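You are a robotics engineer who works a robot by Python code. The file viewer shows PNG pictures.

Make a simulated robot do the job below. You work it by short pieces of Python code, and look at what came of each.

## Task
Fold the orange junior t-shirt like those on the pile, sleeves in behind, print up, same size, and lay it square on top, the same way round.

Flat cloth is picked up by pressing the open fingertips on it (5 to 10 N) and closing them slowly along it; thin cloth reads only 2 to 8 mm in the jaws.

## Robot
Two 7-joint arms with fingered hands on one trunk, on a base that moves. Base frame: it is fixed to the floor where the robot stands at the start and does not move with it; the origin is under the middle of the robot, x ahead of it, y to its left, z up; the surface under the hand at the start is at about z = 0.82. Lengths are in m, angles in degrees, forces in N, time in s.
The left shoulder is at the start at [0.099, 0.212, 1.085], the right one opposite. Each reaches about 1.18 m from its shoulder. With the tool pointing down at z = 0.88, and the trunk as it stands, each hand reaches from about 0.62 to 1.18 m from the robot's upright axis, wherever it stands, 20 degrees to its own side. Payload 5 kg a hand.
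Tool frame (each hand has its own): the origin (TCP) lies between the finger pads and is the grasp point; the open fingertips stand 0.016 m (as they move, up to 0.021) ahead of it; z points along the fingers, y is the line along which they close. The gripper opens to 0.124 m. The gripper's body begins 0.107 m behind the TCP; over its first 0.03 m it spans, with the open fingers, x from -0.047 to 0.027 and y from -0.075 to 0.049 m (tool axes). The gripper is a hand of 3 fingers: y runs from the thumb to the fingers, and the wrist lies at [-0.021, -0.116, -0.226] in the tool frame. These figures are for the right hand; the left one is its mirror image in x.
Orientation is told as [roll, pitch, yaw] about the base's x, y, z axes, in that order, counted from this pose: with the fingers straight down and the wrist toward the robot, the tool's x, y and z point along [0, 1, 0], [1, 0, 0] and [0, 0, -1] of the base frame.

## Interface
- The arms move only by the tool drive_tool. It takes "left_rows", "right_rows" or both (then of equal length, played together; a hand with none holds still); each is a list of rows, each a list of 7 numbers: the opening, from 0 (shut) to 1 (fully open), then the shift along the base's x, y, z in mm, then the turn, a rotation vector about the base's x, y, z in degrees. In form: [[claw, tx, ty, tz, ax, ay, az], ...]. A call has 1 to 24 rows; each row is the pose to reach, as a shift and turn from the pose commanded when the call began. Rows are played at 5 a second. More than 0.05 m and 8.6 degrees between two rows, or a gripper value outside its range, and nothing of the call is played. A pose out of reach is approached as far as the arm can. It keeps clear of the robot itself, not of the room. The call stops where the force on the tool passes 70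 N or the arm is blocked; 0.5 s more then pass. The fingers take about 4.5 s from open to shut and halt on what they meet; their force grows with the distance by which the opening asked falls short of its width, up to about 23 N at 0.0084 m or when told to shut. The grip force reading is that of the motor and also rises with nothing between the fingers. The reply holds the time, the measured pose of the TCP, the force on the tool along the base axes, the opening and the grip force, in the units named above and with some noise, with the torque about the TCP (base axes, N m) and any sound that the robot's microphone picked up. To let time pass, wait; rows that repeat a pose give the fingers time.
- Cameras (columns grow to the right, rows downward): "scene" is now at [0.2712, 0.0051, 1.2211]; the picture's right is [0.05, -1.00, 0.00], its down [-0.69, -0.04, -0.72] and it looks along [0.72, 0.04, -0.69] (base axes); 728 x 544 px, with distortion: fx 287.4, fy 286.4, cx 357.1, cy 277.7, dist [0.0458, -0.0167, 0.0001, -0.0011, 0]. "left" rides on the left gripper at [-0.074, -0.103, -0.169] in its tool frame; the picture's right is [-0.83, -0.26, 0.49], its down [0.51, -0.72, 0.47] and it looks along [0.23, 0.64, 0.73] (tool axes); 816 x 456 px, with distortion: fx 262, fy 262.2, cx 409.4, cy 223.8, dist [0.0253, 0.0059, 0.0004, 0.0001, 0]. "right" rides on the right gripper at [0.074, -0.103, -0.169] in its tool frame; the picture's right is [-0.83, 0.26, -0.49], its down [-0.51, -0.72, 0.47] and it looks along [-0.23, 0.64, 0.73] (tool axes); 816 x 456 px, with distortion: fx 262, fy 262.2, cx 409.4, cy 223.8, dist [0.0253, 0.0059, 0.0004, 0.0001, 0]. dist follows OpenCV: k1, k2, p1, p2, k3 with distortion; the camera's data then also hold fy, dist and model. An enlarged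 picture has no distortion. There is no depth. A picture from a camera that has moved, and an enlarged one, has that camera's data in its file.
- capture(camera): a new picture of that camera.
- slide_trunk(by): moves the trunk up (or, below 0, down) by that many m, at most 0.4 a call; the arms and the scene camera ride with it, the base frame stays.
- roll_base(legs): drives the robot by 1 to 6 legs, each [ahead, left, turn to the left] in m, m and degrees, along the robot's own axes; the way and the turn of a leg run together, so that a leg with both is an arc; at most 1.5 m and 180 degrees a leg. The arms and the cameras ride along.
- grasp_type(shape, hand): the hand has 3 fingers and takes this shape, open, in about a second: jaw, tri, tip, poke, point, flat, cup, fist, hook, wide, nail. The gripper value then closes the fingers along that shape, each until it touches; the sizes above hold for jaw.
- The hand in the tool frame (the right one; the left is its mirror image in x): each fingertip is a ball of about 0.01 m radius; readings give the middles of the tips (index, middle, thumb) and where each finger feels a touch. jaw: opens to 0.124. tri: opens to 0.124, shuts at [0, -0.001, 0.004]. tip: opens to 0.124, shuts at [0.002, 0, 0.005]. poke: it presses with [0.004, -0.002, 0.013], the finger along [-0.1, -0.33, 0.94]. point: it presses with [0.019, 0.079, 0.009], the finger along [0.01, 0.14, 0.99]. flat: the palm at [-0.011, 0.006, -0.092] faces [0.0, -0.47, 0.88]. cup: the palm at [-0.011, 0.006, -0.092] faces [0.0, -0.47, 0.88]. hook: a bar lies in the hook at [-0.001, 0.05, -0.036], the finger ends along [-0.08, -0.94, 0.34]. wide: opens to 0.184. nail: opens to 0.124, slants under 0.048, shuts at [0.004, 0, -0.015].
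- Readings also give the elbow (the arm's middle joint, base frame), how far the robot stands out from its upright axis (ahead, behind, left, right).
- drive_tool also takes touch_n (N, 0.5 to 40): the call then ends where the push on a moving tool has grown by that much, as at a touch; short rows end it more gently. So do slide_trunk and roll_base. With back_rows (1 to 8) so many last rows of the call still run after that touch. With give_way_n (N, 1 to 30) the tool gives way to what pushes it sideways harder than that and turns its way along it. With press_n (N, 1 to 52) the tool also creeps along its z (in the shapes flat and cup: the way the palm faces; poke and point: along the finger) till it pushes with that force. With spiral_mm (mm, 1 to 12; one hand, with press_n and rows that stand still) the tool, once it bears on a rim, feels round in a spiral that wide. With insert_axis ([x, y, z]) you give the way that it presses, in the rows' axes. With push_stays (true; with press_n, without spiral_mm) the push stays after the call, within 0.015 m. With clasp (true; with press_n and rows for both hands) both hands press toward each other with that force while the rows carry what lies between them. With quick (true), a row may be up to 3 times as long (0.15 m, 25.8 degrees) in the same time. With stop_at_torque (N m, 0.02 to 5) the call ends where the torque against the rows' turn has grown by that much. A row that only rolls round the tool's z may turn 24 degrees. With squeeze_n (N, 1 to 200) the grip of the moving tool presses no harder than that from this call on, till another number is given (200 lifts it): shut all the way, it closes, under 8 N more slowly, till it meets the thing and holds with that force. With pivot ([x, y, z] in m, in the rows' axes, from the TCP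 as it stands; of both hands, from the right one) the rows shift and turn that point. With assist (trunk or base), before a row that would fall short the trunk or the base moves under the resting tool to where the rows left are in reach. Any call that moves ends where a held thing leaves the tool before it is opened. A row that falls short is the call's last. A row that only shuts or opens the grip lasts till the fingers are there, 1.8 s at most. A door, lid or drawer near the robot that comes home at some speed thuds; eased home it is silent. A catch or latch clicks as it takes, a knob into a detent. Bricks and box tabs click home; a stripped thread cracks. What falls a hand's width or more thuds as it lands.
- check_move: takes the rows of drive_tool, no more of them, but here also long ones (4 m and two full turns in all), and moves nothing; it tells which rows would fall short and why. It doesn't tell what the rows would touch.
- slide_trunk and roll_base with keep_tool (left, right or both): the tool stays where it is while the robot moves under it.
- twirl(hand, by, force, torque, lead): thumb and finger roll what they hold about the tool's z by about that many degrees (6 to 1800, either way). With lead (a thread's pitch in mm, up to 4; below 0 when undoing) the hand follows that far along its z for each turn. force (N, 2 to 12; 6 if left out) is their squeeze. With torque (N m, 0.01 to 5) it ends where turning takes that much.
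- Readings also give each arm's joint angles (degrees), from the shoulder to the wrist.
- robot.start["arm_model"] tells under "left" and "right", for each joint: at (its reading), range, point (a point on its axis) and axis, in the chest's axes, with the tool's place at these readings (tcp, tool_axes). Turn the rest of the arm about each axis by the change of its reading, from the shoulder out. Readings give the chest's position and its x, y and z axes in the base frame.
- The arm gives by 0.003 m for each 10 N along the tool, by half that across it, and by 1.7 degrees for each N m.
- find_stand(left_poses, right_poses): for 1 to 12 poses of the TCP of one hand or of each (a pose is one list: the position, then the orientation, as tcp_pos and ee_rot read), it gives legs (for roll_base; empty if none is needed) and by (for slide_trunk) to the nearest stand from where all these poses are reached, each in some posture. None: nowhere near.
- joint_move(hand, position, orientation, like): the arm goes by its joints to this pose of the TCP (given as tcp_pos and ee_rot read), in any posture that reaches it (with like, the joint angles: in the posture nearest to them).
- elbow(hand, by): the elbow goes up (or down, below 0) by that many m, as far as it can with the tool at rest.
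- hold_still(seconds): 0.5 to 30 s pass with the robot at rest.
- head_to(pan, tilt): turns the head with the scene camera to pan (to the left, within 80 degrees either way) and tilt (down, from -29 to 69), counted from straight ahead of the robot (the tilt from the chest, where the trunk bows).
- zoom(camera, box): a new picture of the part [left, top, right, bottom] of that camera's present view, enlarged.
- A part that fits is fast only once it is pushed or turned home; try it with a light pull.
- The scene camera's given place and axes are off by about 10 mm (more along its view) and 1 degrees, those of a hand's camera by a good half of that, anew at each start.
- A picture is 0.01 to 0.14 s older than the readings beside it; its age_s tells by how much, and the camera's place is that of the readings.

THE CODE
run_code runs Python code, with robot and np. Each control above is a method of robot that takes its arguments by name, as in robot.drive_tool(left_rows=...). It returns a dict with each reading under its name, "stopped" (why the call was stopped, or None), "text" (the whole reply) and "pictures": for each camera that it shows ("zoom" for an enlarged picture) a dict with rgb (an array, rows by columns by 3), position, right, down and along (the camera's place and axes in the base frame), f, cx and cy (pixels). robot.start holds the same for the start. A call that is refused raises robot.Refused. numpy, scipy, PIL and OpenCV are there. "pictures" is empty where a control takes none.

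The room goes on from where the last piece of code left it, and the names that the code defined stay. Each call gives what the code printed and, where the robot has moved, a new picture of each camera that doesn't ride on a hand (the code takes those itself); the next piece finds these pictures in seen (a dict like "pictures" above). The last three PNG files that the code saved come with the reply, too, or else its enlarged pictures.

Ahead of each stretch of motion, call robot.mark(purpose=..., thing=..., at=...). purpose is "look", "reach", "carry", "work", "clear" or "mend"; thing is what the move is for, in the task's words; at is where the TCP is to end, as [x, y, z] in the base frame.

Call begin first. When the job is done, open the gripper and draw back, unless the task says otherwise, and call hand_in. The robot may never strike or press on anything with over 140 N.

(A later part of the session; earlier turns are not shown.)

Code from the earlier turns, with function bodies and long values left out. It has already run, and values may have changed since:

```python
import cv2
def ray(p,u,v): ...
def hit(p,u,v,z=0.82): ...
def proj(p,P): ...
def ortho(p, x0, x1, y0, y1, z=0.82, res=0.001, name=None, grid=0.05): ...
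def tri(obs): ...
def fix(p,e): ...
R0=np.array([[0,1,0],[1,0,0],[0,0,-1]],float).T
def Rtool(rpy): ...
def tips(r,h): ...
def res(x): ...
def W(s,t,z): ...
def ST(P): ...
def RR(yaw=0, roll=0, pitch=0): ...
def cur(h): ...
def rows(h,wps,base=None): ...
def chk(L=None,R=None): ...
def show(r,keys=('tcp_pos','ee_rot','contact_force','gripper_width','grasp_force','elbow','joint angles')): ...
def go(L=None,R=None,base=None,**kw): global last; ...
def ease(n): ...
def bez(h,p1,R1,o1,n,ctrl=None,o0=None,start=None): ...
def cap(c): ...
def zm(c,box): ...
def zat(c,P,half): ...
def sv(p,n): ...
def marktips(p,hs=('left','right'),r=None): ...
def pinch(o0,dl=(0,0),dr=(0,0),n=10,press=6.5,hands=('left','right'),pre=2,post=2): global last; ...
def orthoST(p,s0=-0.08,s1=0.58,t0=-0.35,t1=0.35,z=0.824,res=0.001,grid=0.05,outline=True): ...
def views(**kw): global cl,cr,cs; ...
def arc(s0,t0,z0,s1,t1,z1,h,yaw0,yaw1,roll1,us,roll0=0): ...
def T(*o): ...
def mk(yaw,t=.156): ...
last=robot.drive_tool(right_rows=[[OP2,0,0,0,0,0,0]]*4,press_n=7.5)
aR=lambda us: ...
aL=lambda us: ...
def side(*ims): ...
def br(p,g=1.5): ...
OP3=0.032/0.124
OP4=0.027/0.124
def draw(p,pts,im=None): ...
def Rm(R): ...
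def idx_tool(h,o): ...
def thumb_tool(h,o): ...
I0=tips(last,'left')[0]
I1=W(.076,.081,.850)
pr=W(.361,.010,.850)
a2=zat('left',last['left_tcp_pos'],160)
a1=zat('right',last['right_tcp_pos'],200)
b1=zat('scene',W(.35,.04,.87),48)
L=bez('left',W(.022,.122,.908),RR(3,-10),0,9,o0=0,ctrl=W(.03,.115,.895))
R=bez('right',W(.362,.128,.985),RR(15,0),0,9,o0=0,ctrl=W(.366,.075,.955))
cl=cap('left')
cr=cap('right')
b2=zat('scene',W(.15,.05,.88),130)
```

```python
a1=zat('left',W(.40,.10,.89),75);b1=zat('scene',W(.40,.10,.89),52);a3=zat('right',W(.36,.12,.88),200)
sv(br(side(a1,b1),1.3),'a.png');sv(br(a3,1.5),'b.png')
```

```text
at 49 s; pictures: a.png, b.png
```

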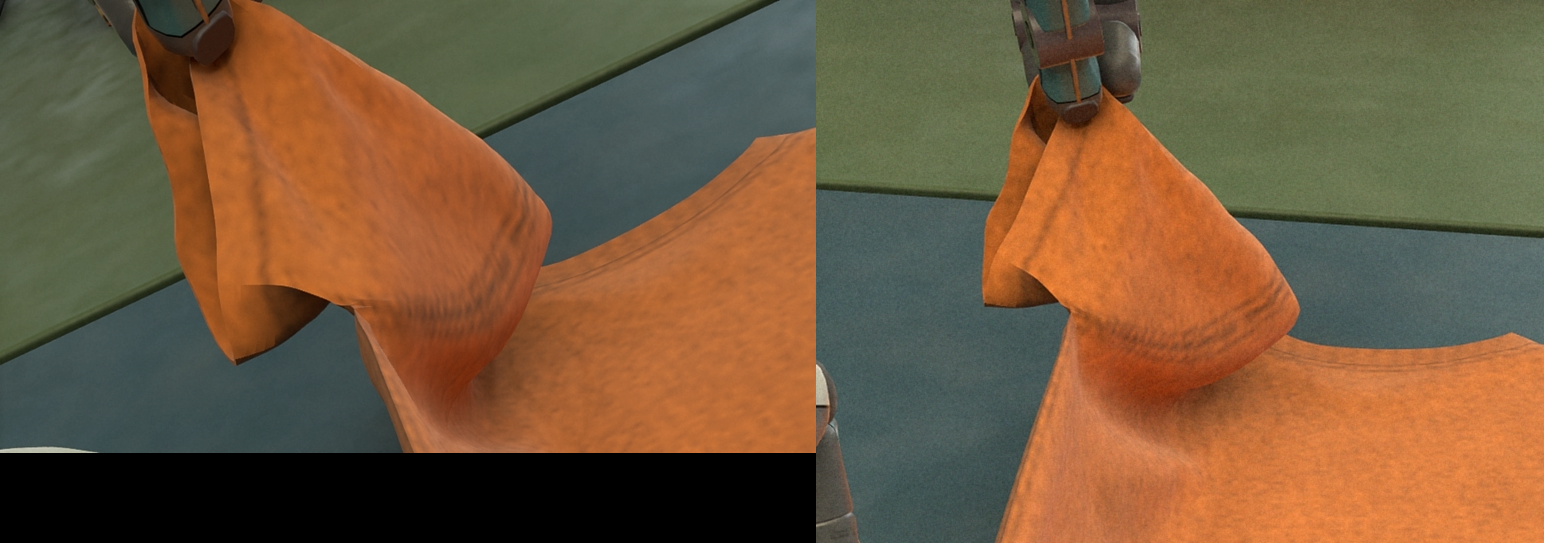

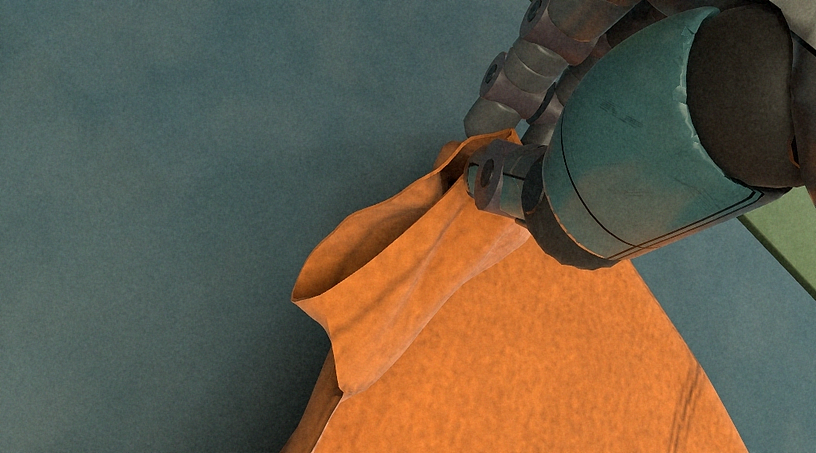

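```python
print('shoulder',T((a1,551,222),(b1,1298-816,303)))
print('armpit',T((a1,355,307),(b1,1070-816,312),(a3,343,396)))
print('cuff lo',T((a1,235,362),(b1,984-816,305),(a3,292,300)))
print('fold corner',ST(hit(a3,441,148,.83)))
```

```text
shoulder (array([0.423 , 0.0583, 0.8649]), [np.float64(0.0026), np.float64(0.0026)])
armpit (array([0.2814, 0.1156, 0.9285]), [np.float64(0.0001), np.float64(0.0006), np.float64(0.0005)])
cuff lo (array([0.2946, 0.15  , 0.9238]), [np.float64(0.0008), np.float64(0.0004), np.float64(0.001)])
fold corner [0.44015632 0.1212881 ]
at 49 s; pictures: none, as the robot has not moved
```

```python
def pol(s,tc,rad,ang,hs=1.0,z0=.826): a=np.radians(ang); return W(s,tc+rad*np.cos(a),z0+hs*rad*np.sin(a))
angs=[80,70,59,50,45,46,53,63,74,85,96,107,118,129,139,148,156,163,168,171]
L=[];R=[]
for i,a in enumerate(angs):
    u=np.clip((a-80)/91,0,1); hs=1.0 if i<5 else 0.95
    R.append((pol(.372+.004*min(1,i/4),.116,.170,a,hs),RR(15,35*u),0))
    al=a+5*(1-u)-7*u
    L.append((pol(.020,.112,.076,al,1.0 if i<5 else 0.97,z0=.828),RR(3+5*u,-10+38*u),0))
print(np.r_[ST(L[-1][0]),L[-1][0][2]],np.r_[ST(R[-1][0]),R[-1][0][2]])
c=chk(L,R)
```

```text
[0.02       0.03894411 0.84831999] [ 0.376      -0.05190702  0.85126417]
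every row is in reach
left fingertips at the last pose, as now bent (base frame): [[0.658, 0.079, 0.839], [0.646, 0.096, 0.854], [0.642, 0.083, 0.844]]
right fingertips at the last pose, as now bent (base frame): [[1.012, -0.01, 0.853], [1.012, -0.03, 0.842], [0.995, -0.02, 0.849]]
at 49 s; pictures: scene
```

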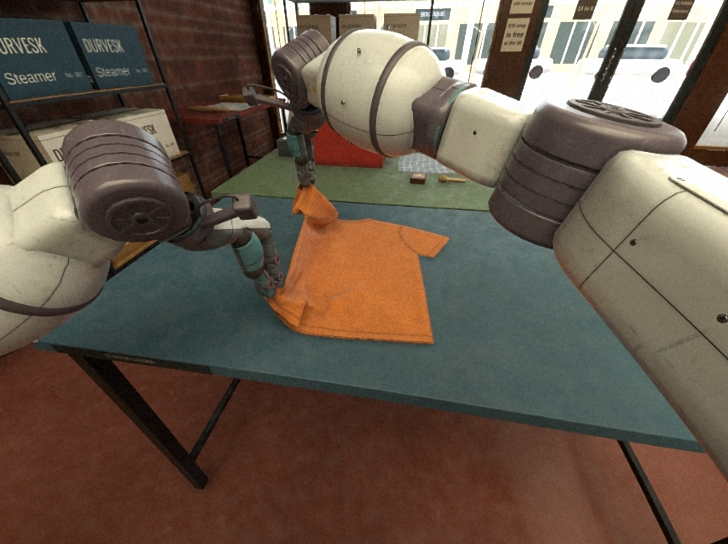

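```python
robot.mark(purpose='mend',thing='lay the left flap again',at=R[4][0].tolist())
go(L[:5],R[:5]); Lrest,Rrest=L[5:],R[5:]
b2=zat('scene',W(.15,.05,.88),130); sv(b2,'s.png'); cl=cap('left');cr=cap('right');sv(np.vstack([cl['rgb'],cr['rgb']]),'lr.png'); sv(orthoST(b2),'o.png')
```

```text
t 50.2 stopped None
  left tcp_pos=[0.6525, 0.2037, 0.8861] ee_rot=[-10.0, 0.9, 1.3] contact_force=[1.3, 0.1, -0.1] gripper_width=0.0 grasp_force=22.9 elbow=[0.3229, 0.6108, 0.941] joint angles=[87.5, 59.3, -41.6, 131.7, 56.4, -87.4, 62.9] st [0.0193 0.1612]
  right tcp_pos=[1.011, 0.2664, 0.9458] ee_rot=[-0.1, 0.1, 13.2] contact_force=[-0.9, -0.8, -0.2] gripper_width=0.0027 grasp_force=22.8 elbow=[0.542, -0.0329, 1.1279] joint angles=[131.3, -17.6, -85.2, 22.0, -108.7, 63.0, -150.1] st [0.3755 0.2356]
   ["left joints allow a turn about the tool's z of: [170.0, -60.0]", "right joints allow a turn about the tool's z of: [10.0, -10.0]"]
at 51 s; pictures: scene, s.png, lr.png, o.png
```

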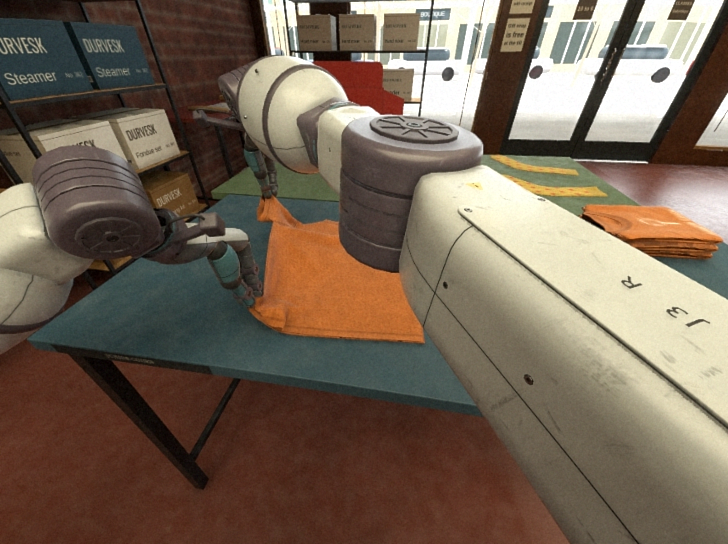

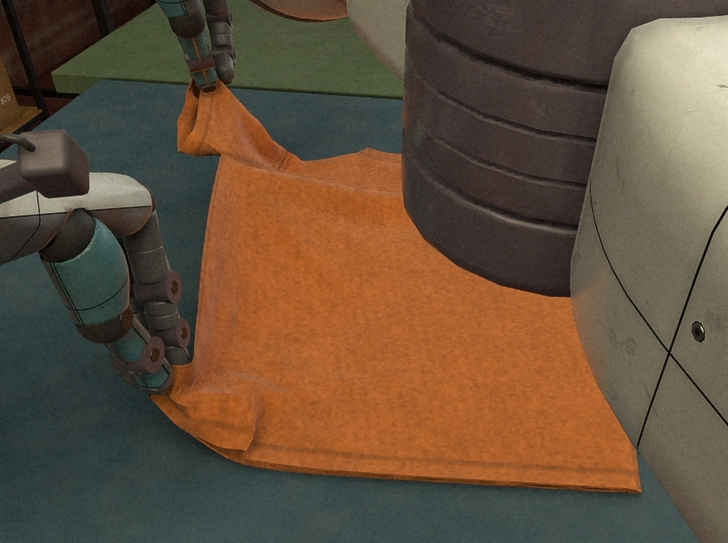

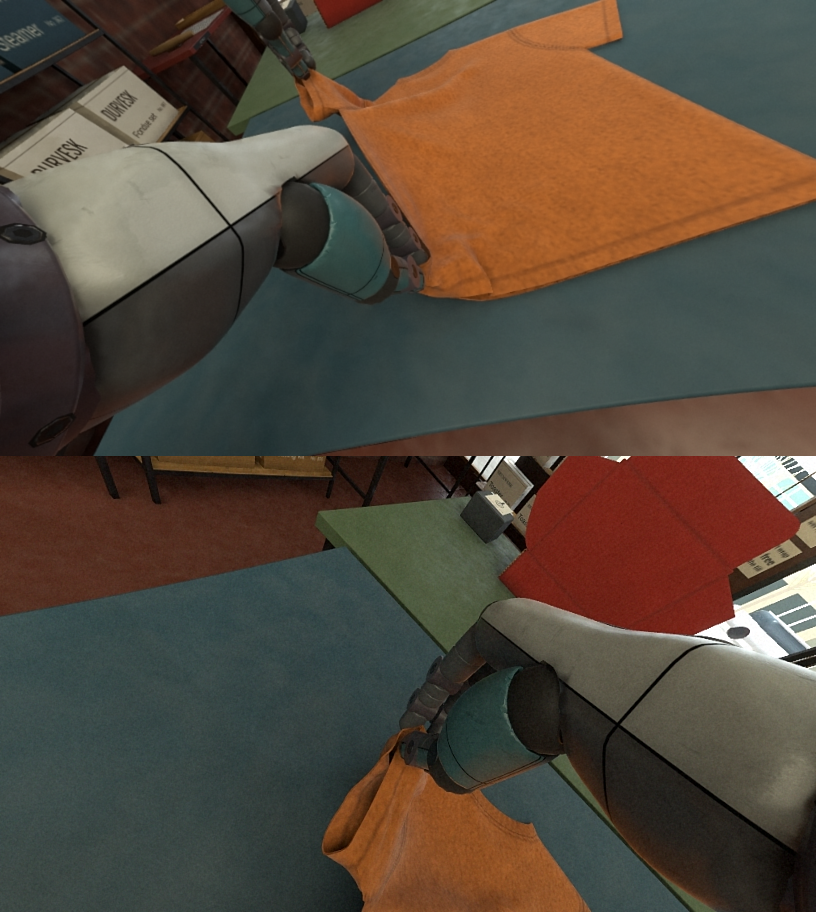

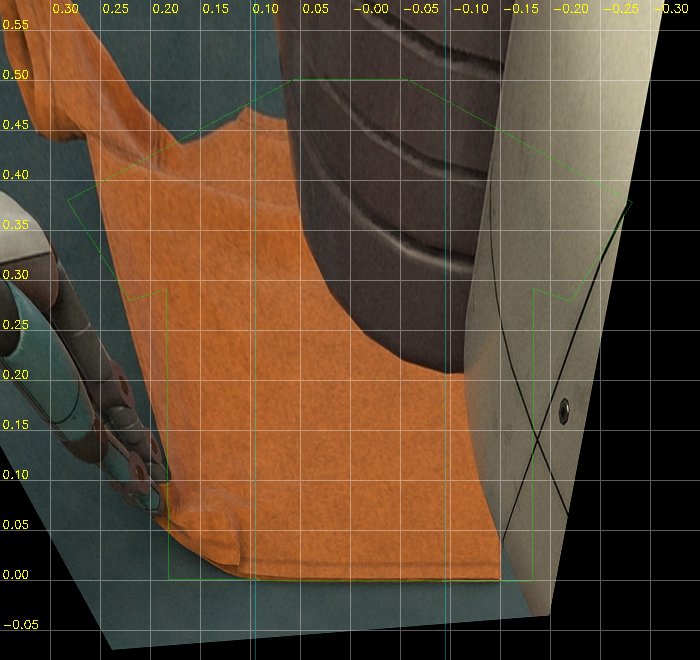

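```python
a1=zat('left',W(.35,.0,.83),170)
sv(np.hstack([orthoST(a1),orthoST(cr)]),'o.png'); sv(br(a1,1.3),'a.png')
```

```text
at 51 s; pictures: o.png, a.png
```

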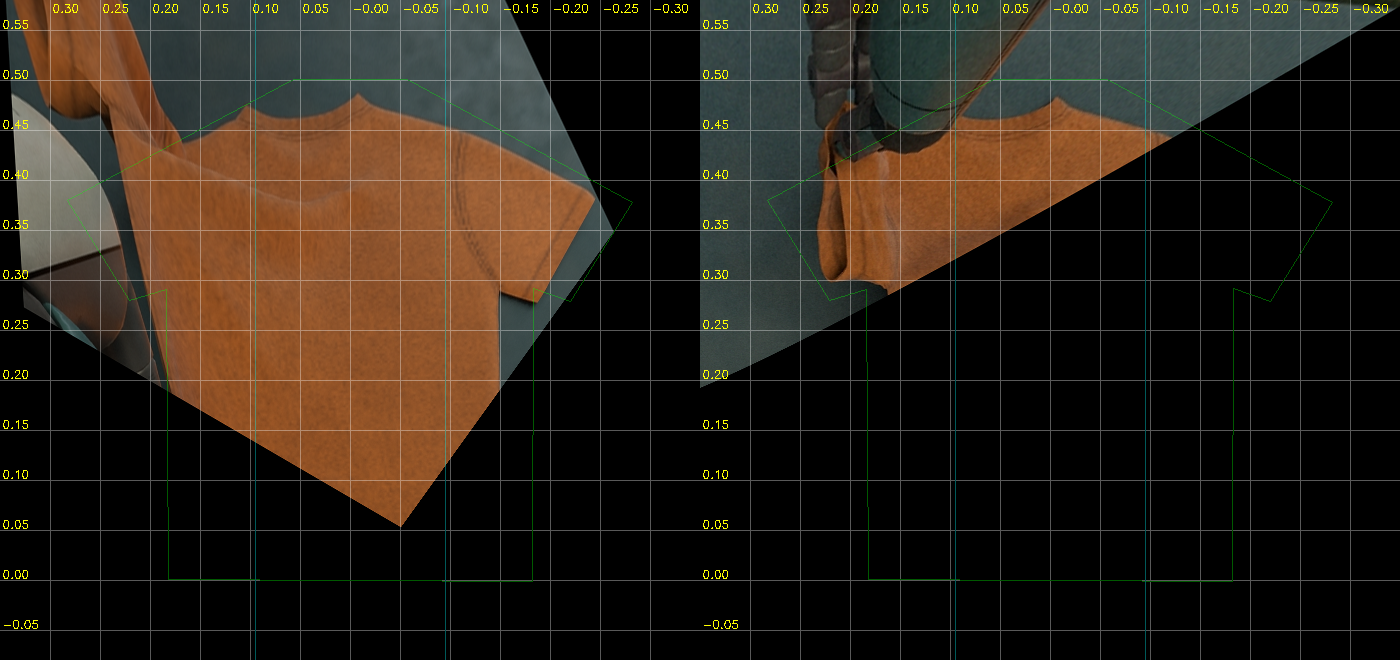

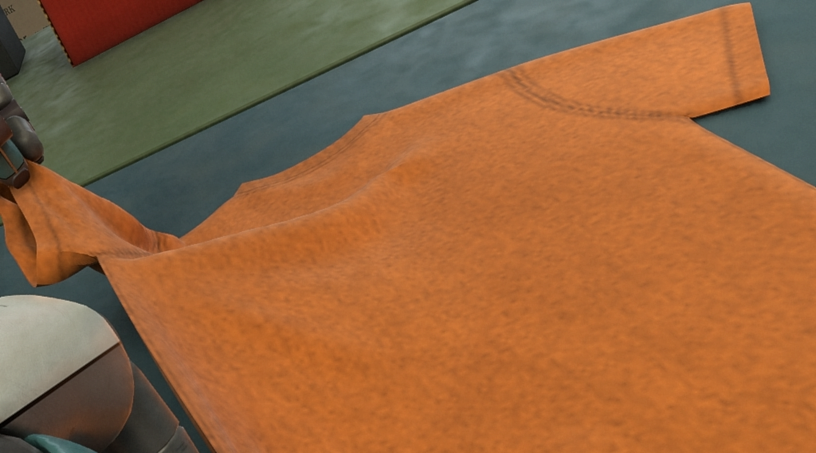

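```python
angs=[53,61,71,82,93,104,115,126,137,147,155,162,167,171]
L=[];R=[]
for i,a in enumerate(angs):
    u=np.clip((a-70)/101,0,1); g=np.clip((a-49)/70,0,1)
    R.append((pol(.376+.004*g,.132,.158+.012*g,a,1-0.04*g),RR(15,35*u),0))
    al=61+(a-49)/122*(164-61)
    L.append((pol(.020,.129,.064+.011*g,al,1.0,z0=.828),RR(3+5*u,-10+38*u),0))
c=chk(L,R)
if 'every row is in reach' in c['text']:
    robot.mark(purpose='work',thing='fold the left side and sleeve in',at=R[-1][0].tolist())
    go(L,R)
    sv(cv2.resize(views(),None,fx=.85,fy=.85,interpolation=cv2.INTER_AREA),'o.png'); sv(np.vstack([cl['rgb'],cr['rgb']]),'lr.png'); sv(zat('scene',W(.15,.07,.85),110),'s.png')
```

```text
every row is in reach
left fingertips at the last pose, as now bent (base frame): [[0.659, 0.096, 0.84], [0.647, 0.113, 0.854], [0.644, 0.101, 0.845]]
right fingertips at the last pose, as now bent (base frame): [[1.017, 0.006, 0.853], [1.017, -0.013, 0.842], [1.0, -0.004, 0.85]]
t 53.8 stopped None
  left tcp_pos=[0.65, 0.0997, 0.8492] ee_rot=[27.9, -3.8, 5.0] contact_force=[0.8, -0.3, 0.9] gripper_width=0.0 grasp_force=23.4 elbow=[0.5192, 0.4441, 1.0782] joint angles=[125.7, 33.3, -94.1, 126.6, 46.7, -115.2, 81.5] st [0.0202 0.0572]
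  right tcp_pos=[1.0074, -0.0048, 0.8524] ee_rot=[34.1, -8.4, 10.7] contact_force=[-0.6, -0.3, 0.3] gripper_width=0.0027 grasp_force=23.2 elbow=[0.524, -0.4111, 0.9841] joint angles=[111.6, 28.7, -72.7, 68.4, -97.2, 39.4, -147.9] st [ 0.3808 -0.0356]
   ["left joints allow a turn about the tool's z of: [250.0, -90.0]", "right joints allow a turn about the tool's z of: [110.0, -10.0]"]
at 55 s; pictures: scene, o.png, lr.png, s.png
```

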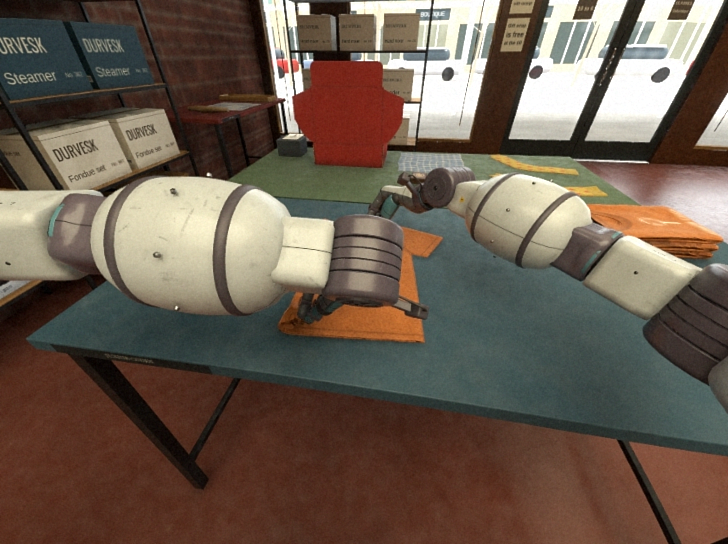

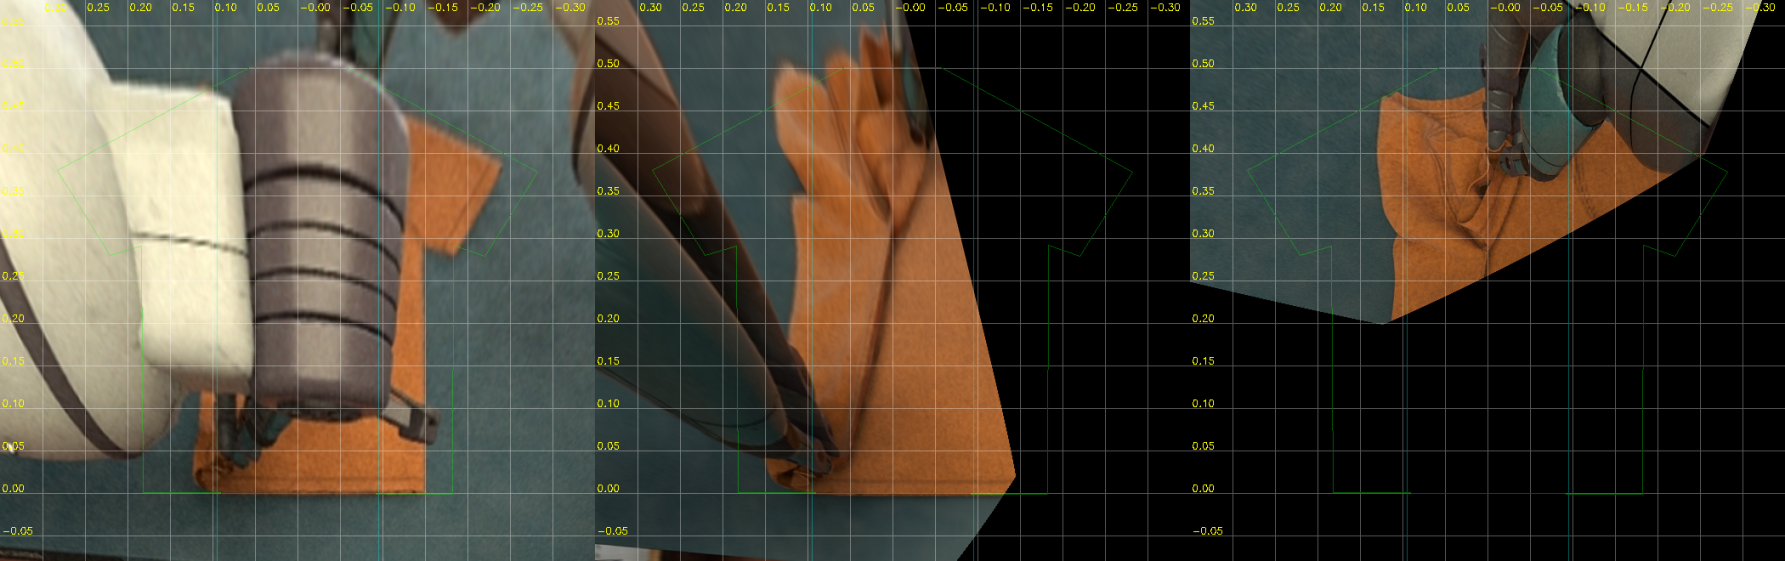

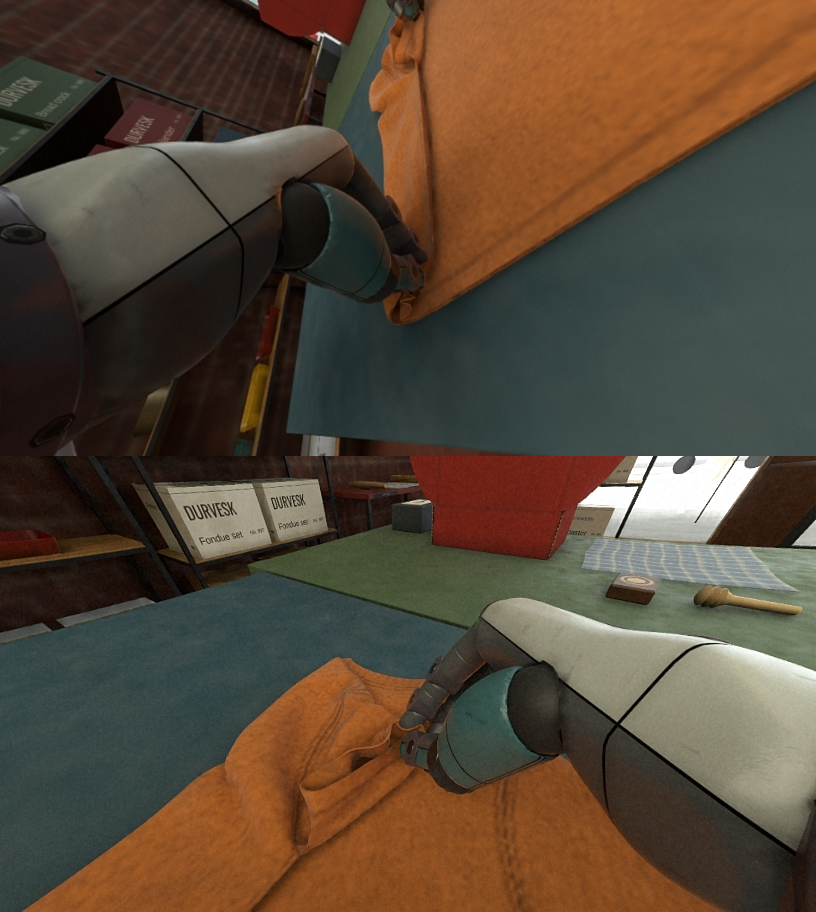

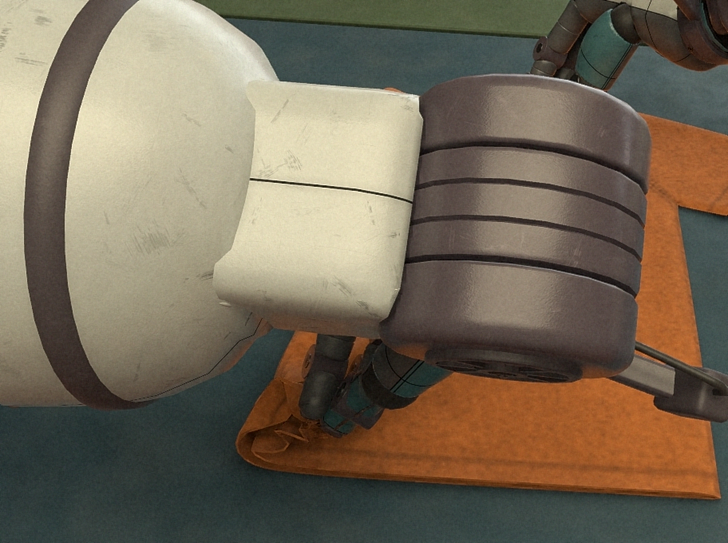

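```python
angs=[160,143,124,105,90,82,82,90,102,115,128,140,151,160,166,170]
L=[];R=[]
for i,a in enumerate(angs):
    g=min(1,(i+1)/3); u=np.clip((a-82)/88,0,1)
    rr=0.168-0.014*g if i<7 else 0.154+0.004*u
    R.append((pol(.381-.017*g,.131,rr,a,1.0 if i<7 else 1-0.06*u),RR(15,12+23*u),0))
    al=70+(a-82)/88*(160-70)
    L.append((pol(.020+.011*g,.129,(.074-.012*g) if i<7 else .062,al,1.0,z0=.828),RR(8,8+18*u),0))
print(np.r_[ST(L[-1][0]),L[-1][0][2]],np.r_[ST(R[-1][0]),R[-1][0][2]])
c=chk(L,R)
if 'every row is in reach' in c['text']:
    robot.mark(purpose='mend',thing='lay the left flap on its line',at=R[-1][0].tolist())
    go(L,R)
    sv(cv2.resize(views(),None,fx=.85,fy=.85,interpolation=cv2.INTER_AREA),'o.png'); sv(np.vstack([cl['rgb'],cr['rgb']]),'lr.png'); sv(zat('scene',W(.15,.07,.85),110),'s.png')
```

```text
[0.031      0.07073906 0.84920525] [ 0.364      -0.02459962  0.85179023]
every row is in reach
left fingertips at the last pose, as now bent (base frame): [[0.672, 0.109, 0.84], [0.658, 0.127, 0.854], [0.657, 0.114, 0.846]]
right fingertips at the last pose, as now bent (base frame): [[1.001, 0.018, 0.853], [1.001, -0.002, 0.842], [0.983, 0.008, 0.849]]
Traceback (most recent call last):
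  File "code42", line 13, in <module>
    go(L,R)
    ~~^^^^^
  File "code9", line 13, in go
    last=robot.drive_tool(**k,**kw); show(last); return last
Refused: row 3 steps farther than a row can; nothing moved
at 55 s; pictures: scene
```

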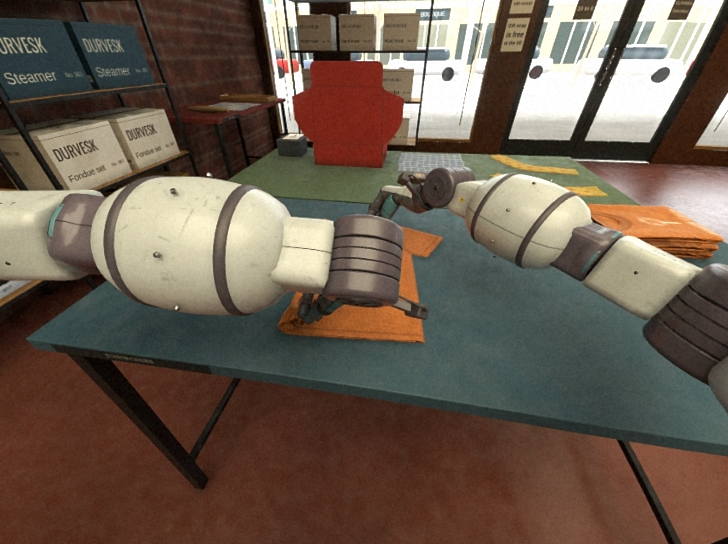

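```python
angs=[164,153,140,126,112,99,89,82,82,88,98,109,121,133,144,153,161,167,170]
L=[];R=[]
for i,a in enumerate(angs):
    g=min(1,(i+1)/4); u=np.clip((a-82)/88,0,1); up=i<9
    rr=0.168-0.014*g if up else 0.154+0.004*u
    R.append((pol(.381-.017*g,.131,rr,a,1.0 if up else 1-0.06*u),RR(15,12+23*u),0))
    al=70+(a-82)/88*(160-70)
    L.append((pol(.020+.011*g,.129,(.074-.012*g) if up else .062,al,1.0,z0=.828),RR(8,8+18*u),0))
c=chk(L,R)
if 'every row is in reach' in c['text']:
    robot.mark(purpose='mend',thing='lay the left flap on its line',at=R[-1][0].tolist())
    go(L,R)
    sv(cv2.resize(views(),None,fx=.85,fy=.85,interpolation=cv2.INTER_AREA),'o.png'); sv(np.vstack([cl['rgb'],cr['rgb']]),'lr.png'); sv(zat('scene',W(.15,.07,.85),110),'s.png')
```

```text
every row is in reach
left fingertips at the last pose, as now bent (base frame): [[0.672, 0.109, 0.84], [0.658, 0.127, 0.854], [0.657, 0.114, 0.846]]
right fingertips at the last pose, as now bent (base frame): [[1.001, 0.018, 0.853], [1.001, -0.002, 0.842], [0.983, 0.008, 0.849]]
t 59.4 stopped None
  left tcp_pos=[0.6607, 0.1128, 0.849] ee_rot=[25.9, -3.4, 5.3] contact_force=[0.2, -0.3, 0.6] gripper_width=0.0 grasp_force=22.2 elbow=[0.509, 0.451, 1.1581] joint angles=[137.9, 34.0, -106.8, 126.2, 53.4, -103.7, 87.8] st [0.0305 0.0706]
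  right tcp_pos=[0.9902, 0.008, 0.8508] ee_rot=[33.9, -8.4, 10.5] contact_force=[0.4, -0.1, 0.7] gripper_width=0.0027 grasp_force=23.1 elbow=[0.52, -0.419, 0.984] joint angles=[111.5, 29.7, -73.9, 72.5, -101.2, 39.0, -142.4] st [ 0.3632 -0.0234]
   ["left joints allow a turn about the tool's z of: [250.0, -90.0]", "right joints allow a turn about the tool's z of: [120.0, -10.0]"]
at 60 s; pictures: scene, o.png, lr.png, s.png
```

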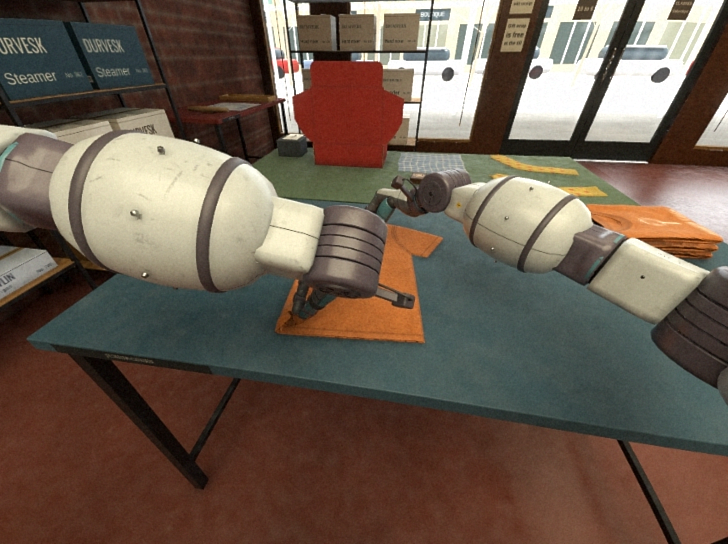

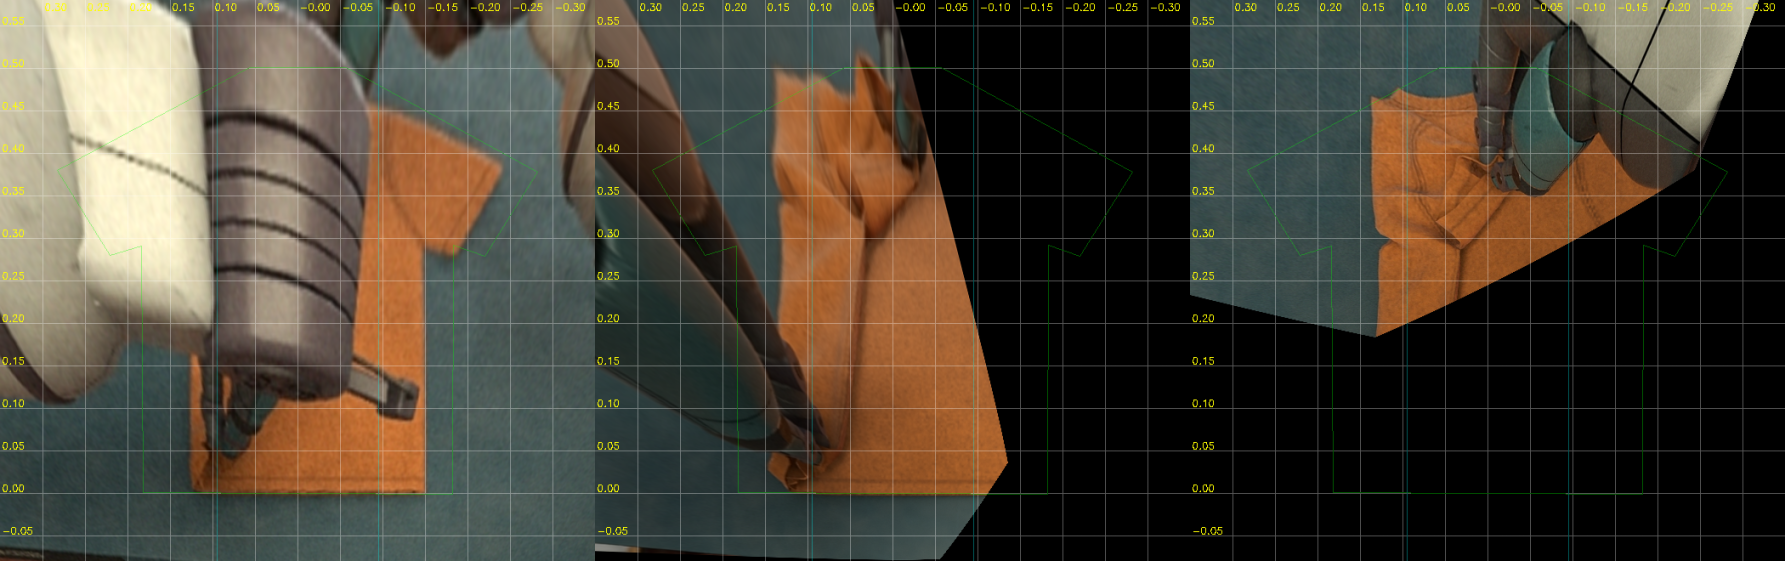

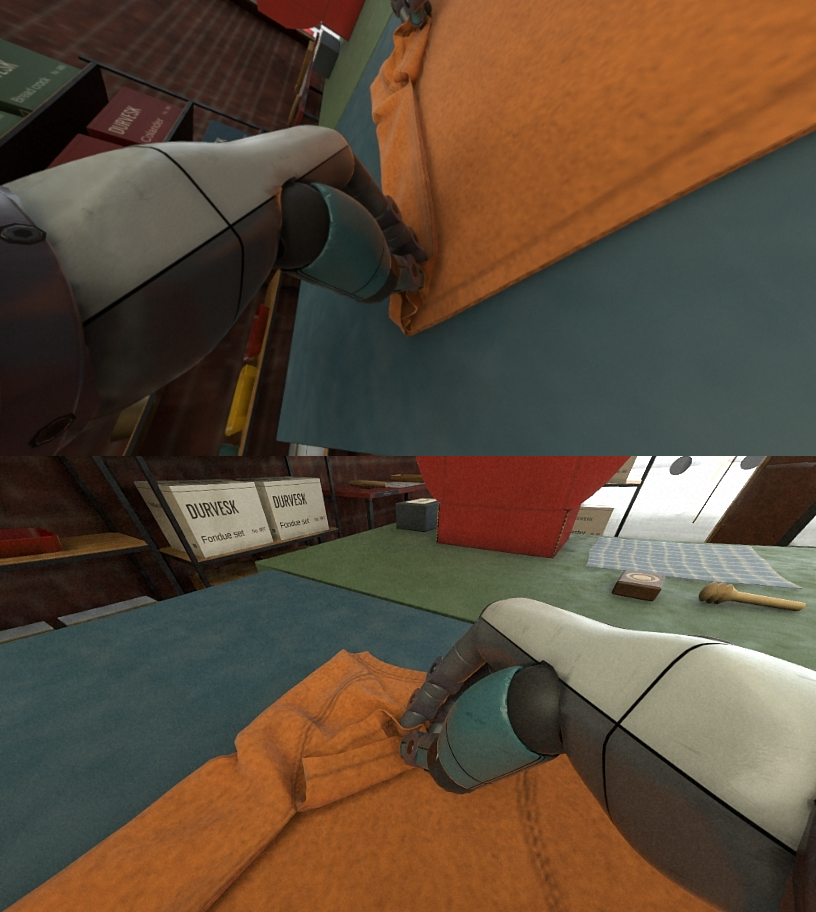

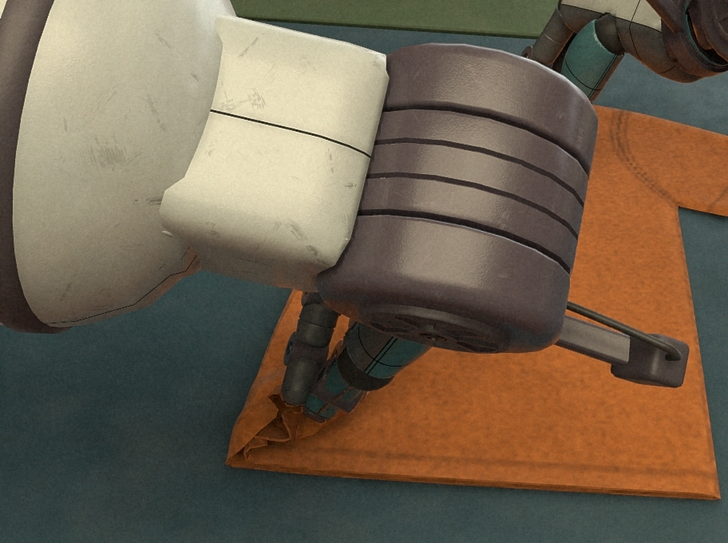

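```python
pL,rL=cur('left');pR,rR=cur('right')
L=[(W(.0305,t,z),rL,o) for t,z,o in[(.066,.848,0),(.061,.847,.05),(.058,.847,.12),(.056,.847,.2),(.054,.847,.26)]]
R=[(W(.364,t,z),rR,o) for t,z,o in[(-.026,.850,0),(-.029,.849,.06),(-.031,.849,.13),(-.033,.849,.2),(-.035,.849,.26)]]
L+=bez('left',W(.04,.02,.93),RR(-10,0),.3,9,ctrl=W(.03,.01,.865),o0=.26,start=L[-1][:2])
R+=bez('right',W(.36,-.13,.93),RR(5,10),.3,9,ctrl=W(.364,-.08,.87),o0=.26,start=R[-1][:2])
c=chk(L,R)
if 'every row is in reach' in c['text']:
    robot.mark(purpose='clear',thing='left side of the orange t-shirt',at=R[-1][0].tolist())
    go(L,R)
    sv(cv2.resize(views(),None,fx=.85,fy=.85,interpolation=cv2.INTER_AREA),'o.png'); sv(np.vstack([cl['rgb'],cr['rgb']]),'lr.png'); sv(zat('scene',W(.15,.07,.85),110),'s.png')
```

```text
every row is in reach
left fingertips at the last pose, as now bent (base frame): [[0.677, 0.052, 0.923], [0.671, 0.077, 0.928], [0.665, 0.063, 0.927]]
right fingertips at the last pose, as now bent (base frame): [[0.995, -0.091, 0.927], [0.992, -0.113, 0.926], [0.977, -0.098, 0.929]]
t 62.8 stopped None
  left tcp_pos=[0.6685, 0.062, 0.9301] ee_rot=[-0.4, -0.3, -11.8] contact_force=[0.1, -0.4, 0.1] gripper_width=0.0365 grasp_force=0.0 elbow=[0.444, 0.5358, 1.162] joint angles=[139.3, 46.8, -95.1, 127.0, 64.5, -75.1, 73.2] st [0.0399 0.0201]
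  right tcp_pos=[0.9831, -0.0989, 0.9311] ee_rot=[10.3, -1.1, 3.0] contact_force=[0.2, -0.2, -0.2] gripper_width=0.0365 grasp_force=0.1 elbow=[0.522, -0.438, 1.0861] joint angles=[125.6, 32.4, -81.1, 75.6, -111.3, 63.3, -133.5] st [ 0.3596 -0.1304]
   ["left joints allow a turn about the tool's z of: [230.0, -120.0]", "right joints allow a turn about the tool's z of: [110.0, -20.0]"]
at 63 s; pictures: scene, o.png, lr.png, s.png
```

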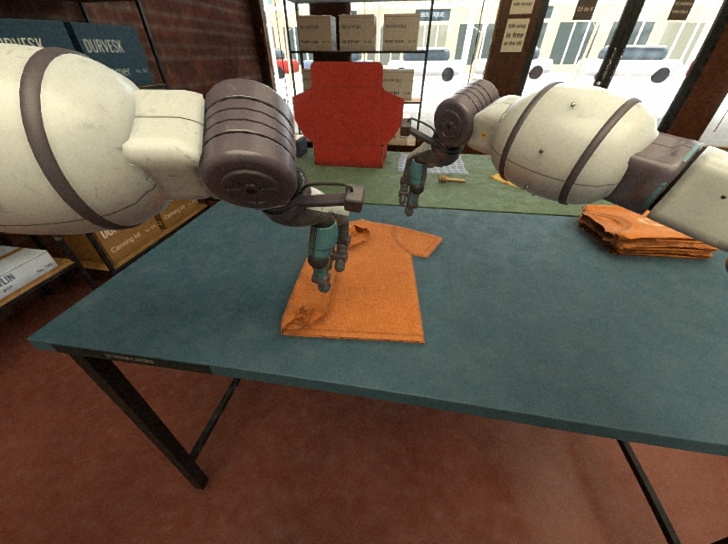

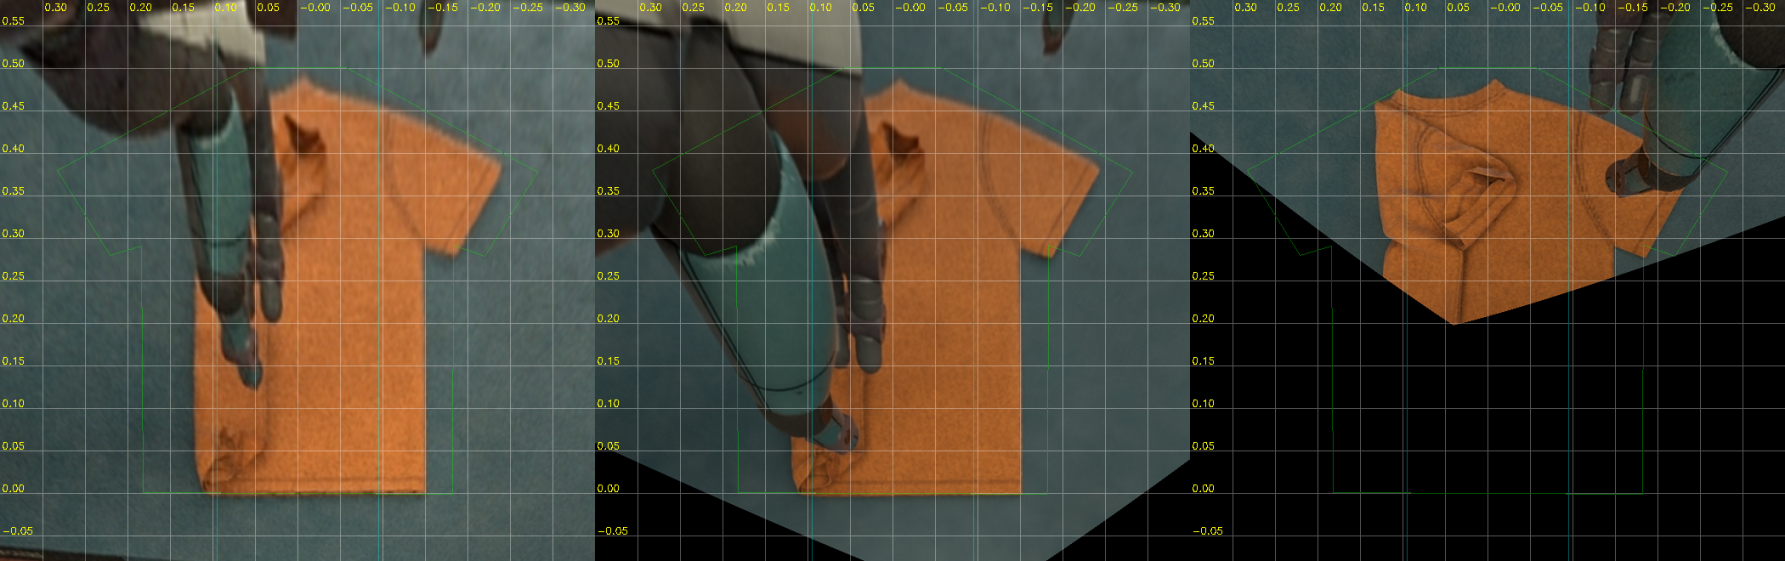

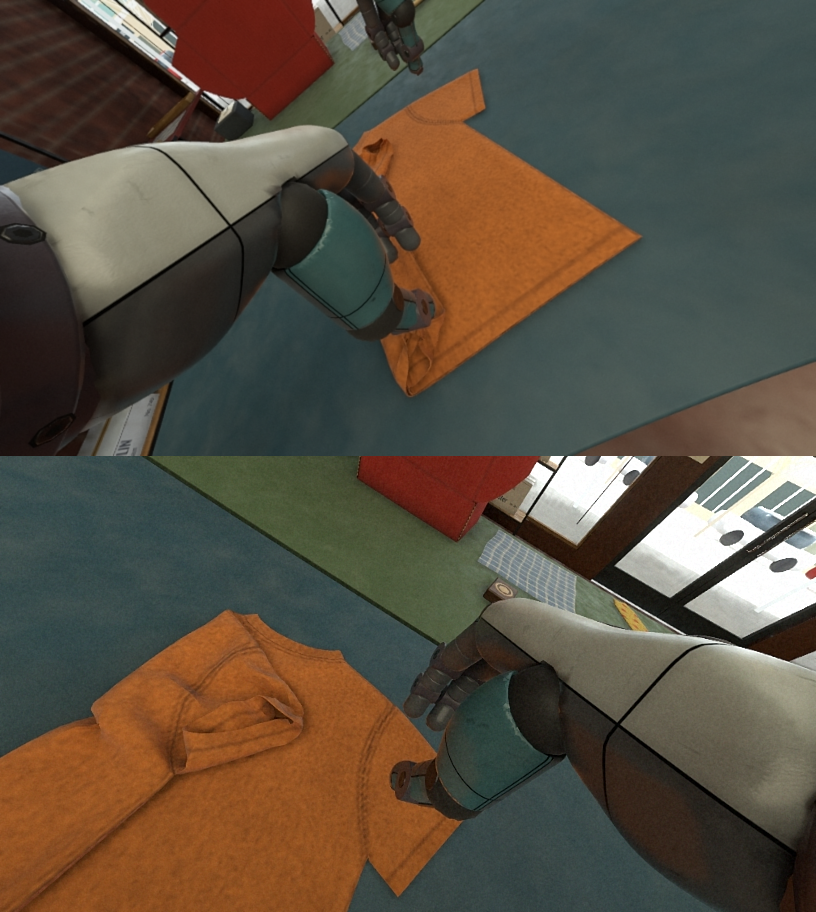

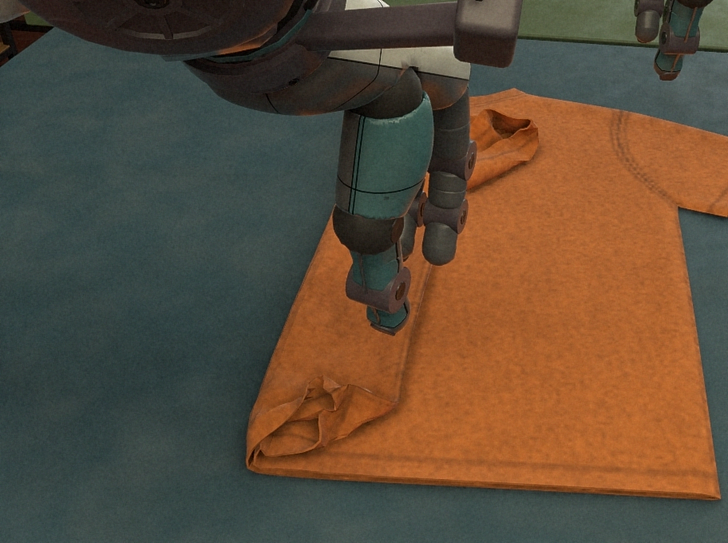

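```python
a2=zat('left',W(.03,.08,.835),90);b2=zat('scene',W(.03,.08,.835),40);a1=zat('right',W(.34,.03,.835),130);b1=zat('scene',W(.36,.02,.84),30);c1=zat('left',W(.36,.0,.84),45)
sv(br(side(a2,b2),1.4),'a.png');sv(br(side(a1,b1),1.3),'b.png');sv(br(c1,1.4),'c.png')
```

```text
at 63 s; pictures: a.png, b.png, c.png
```

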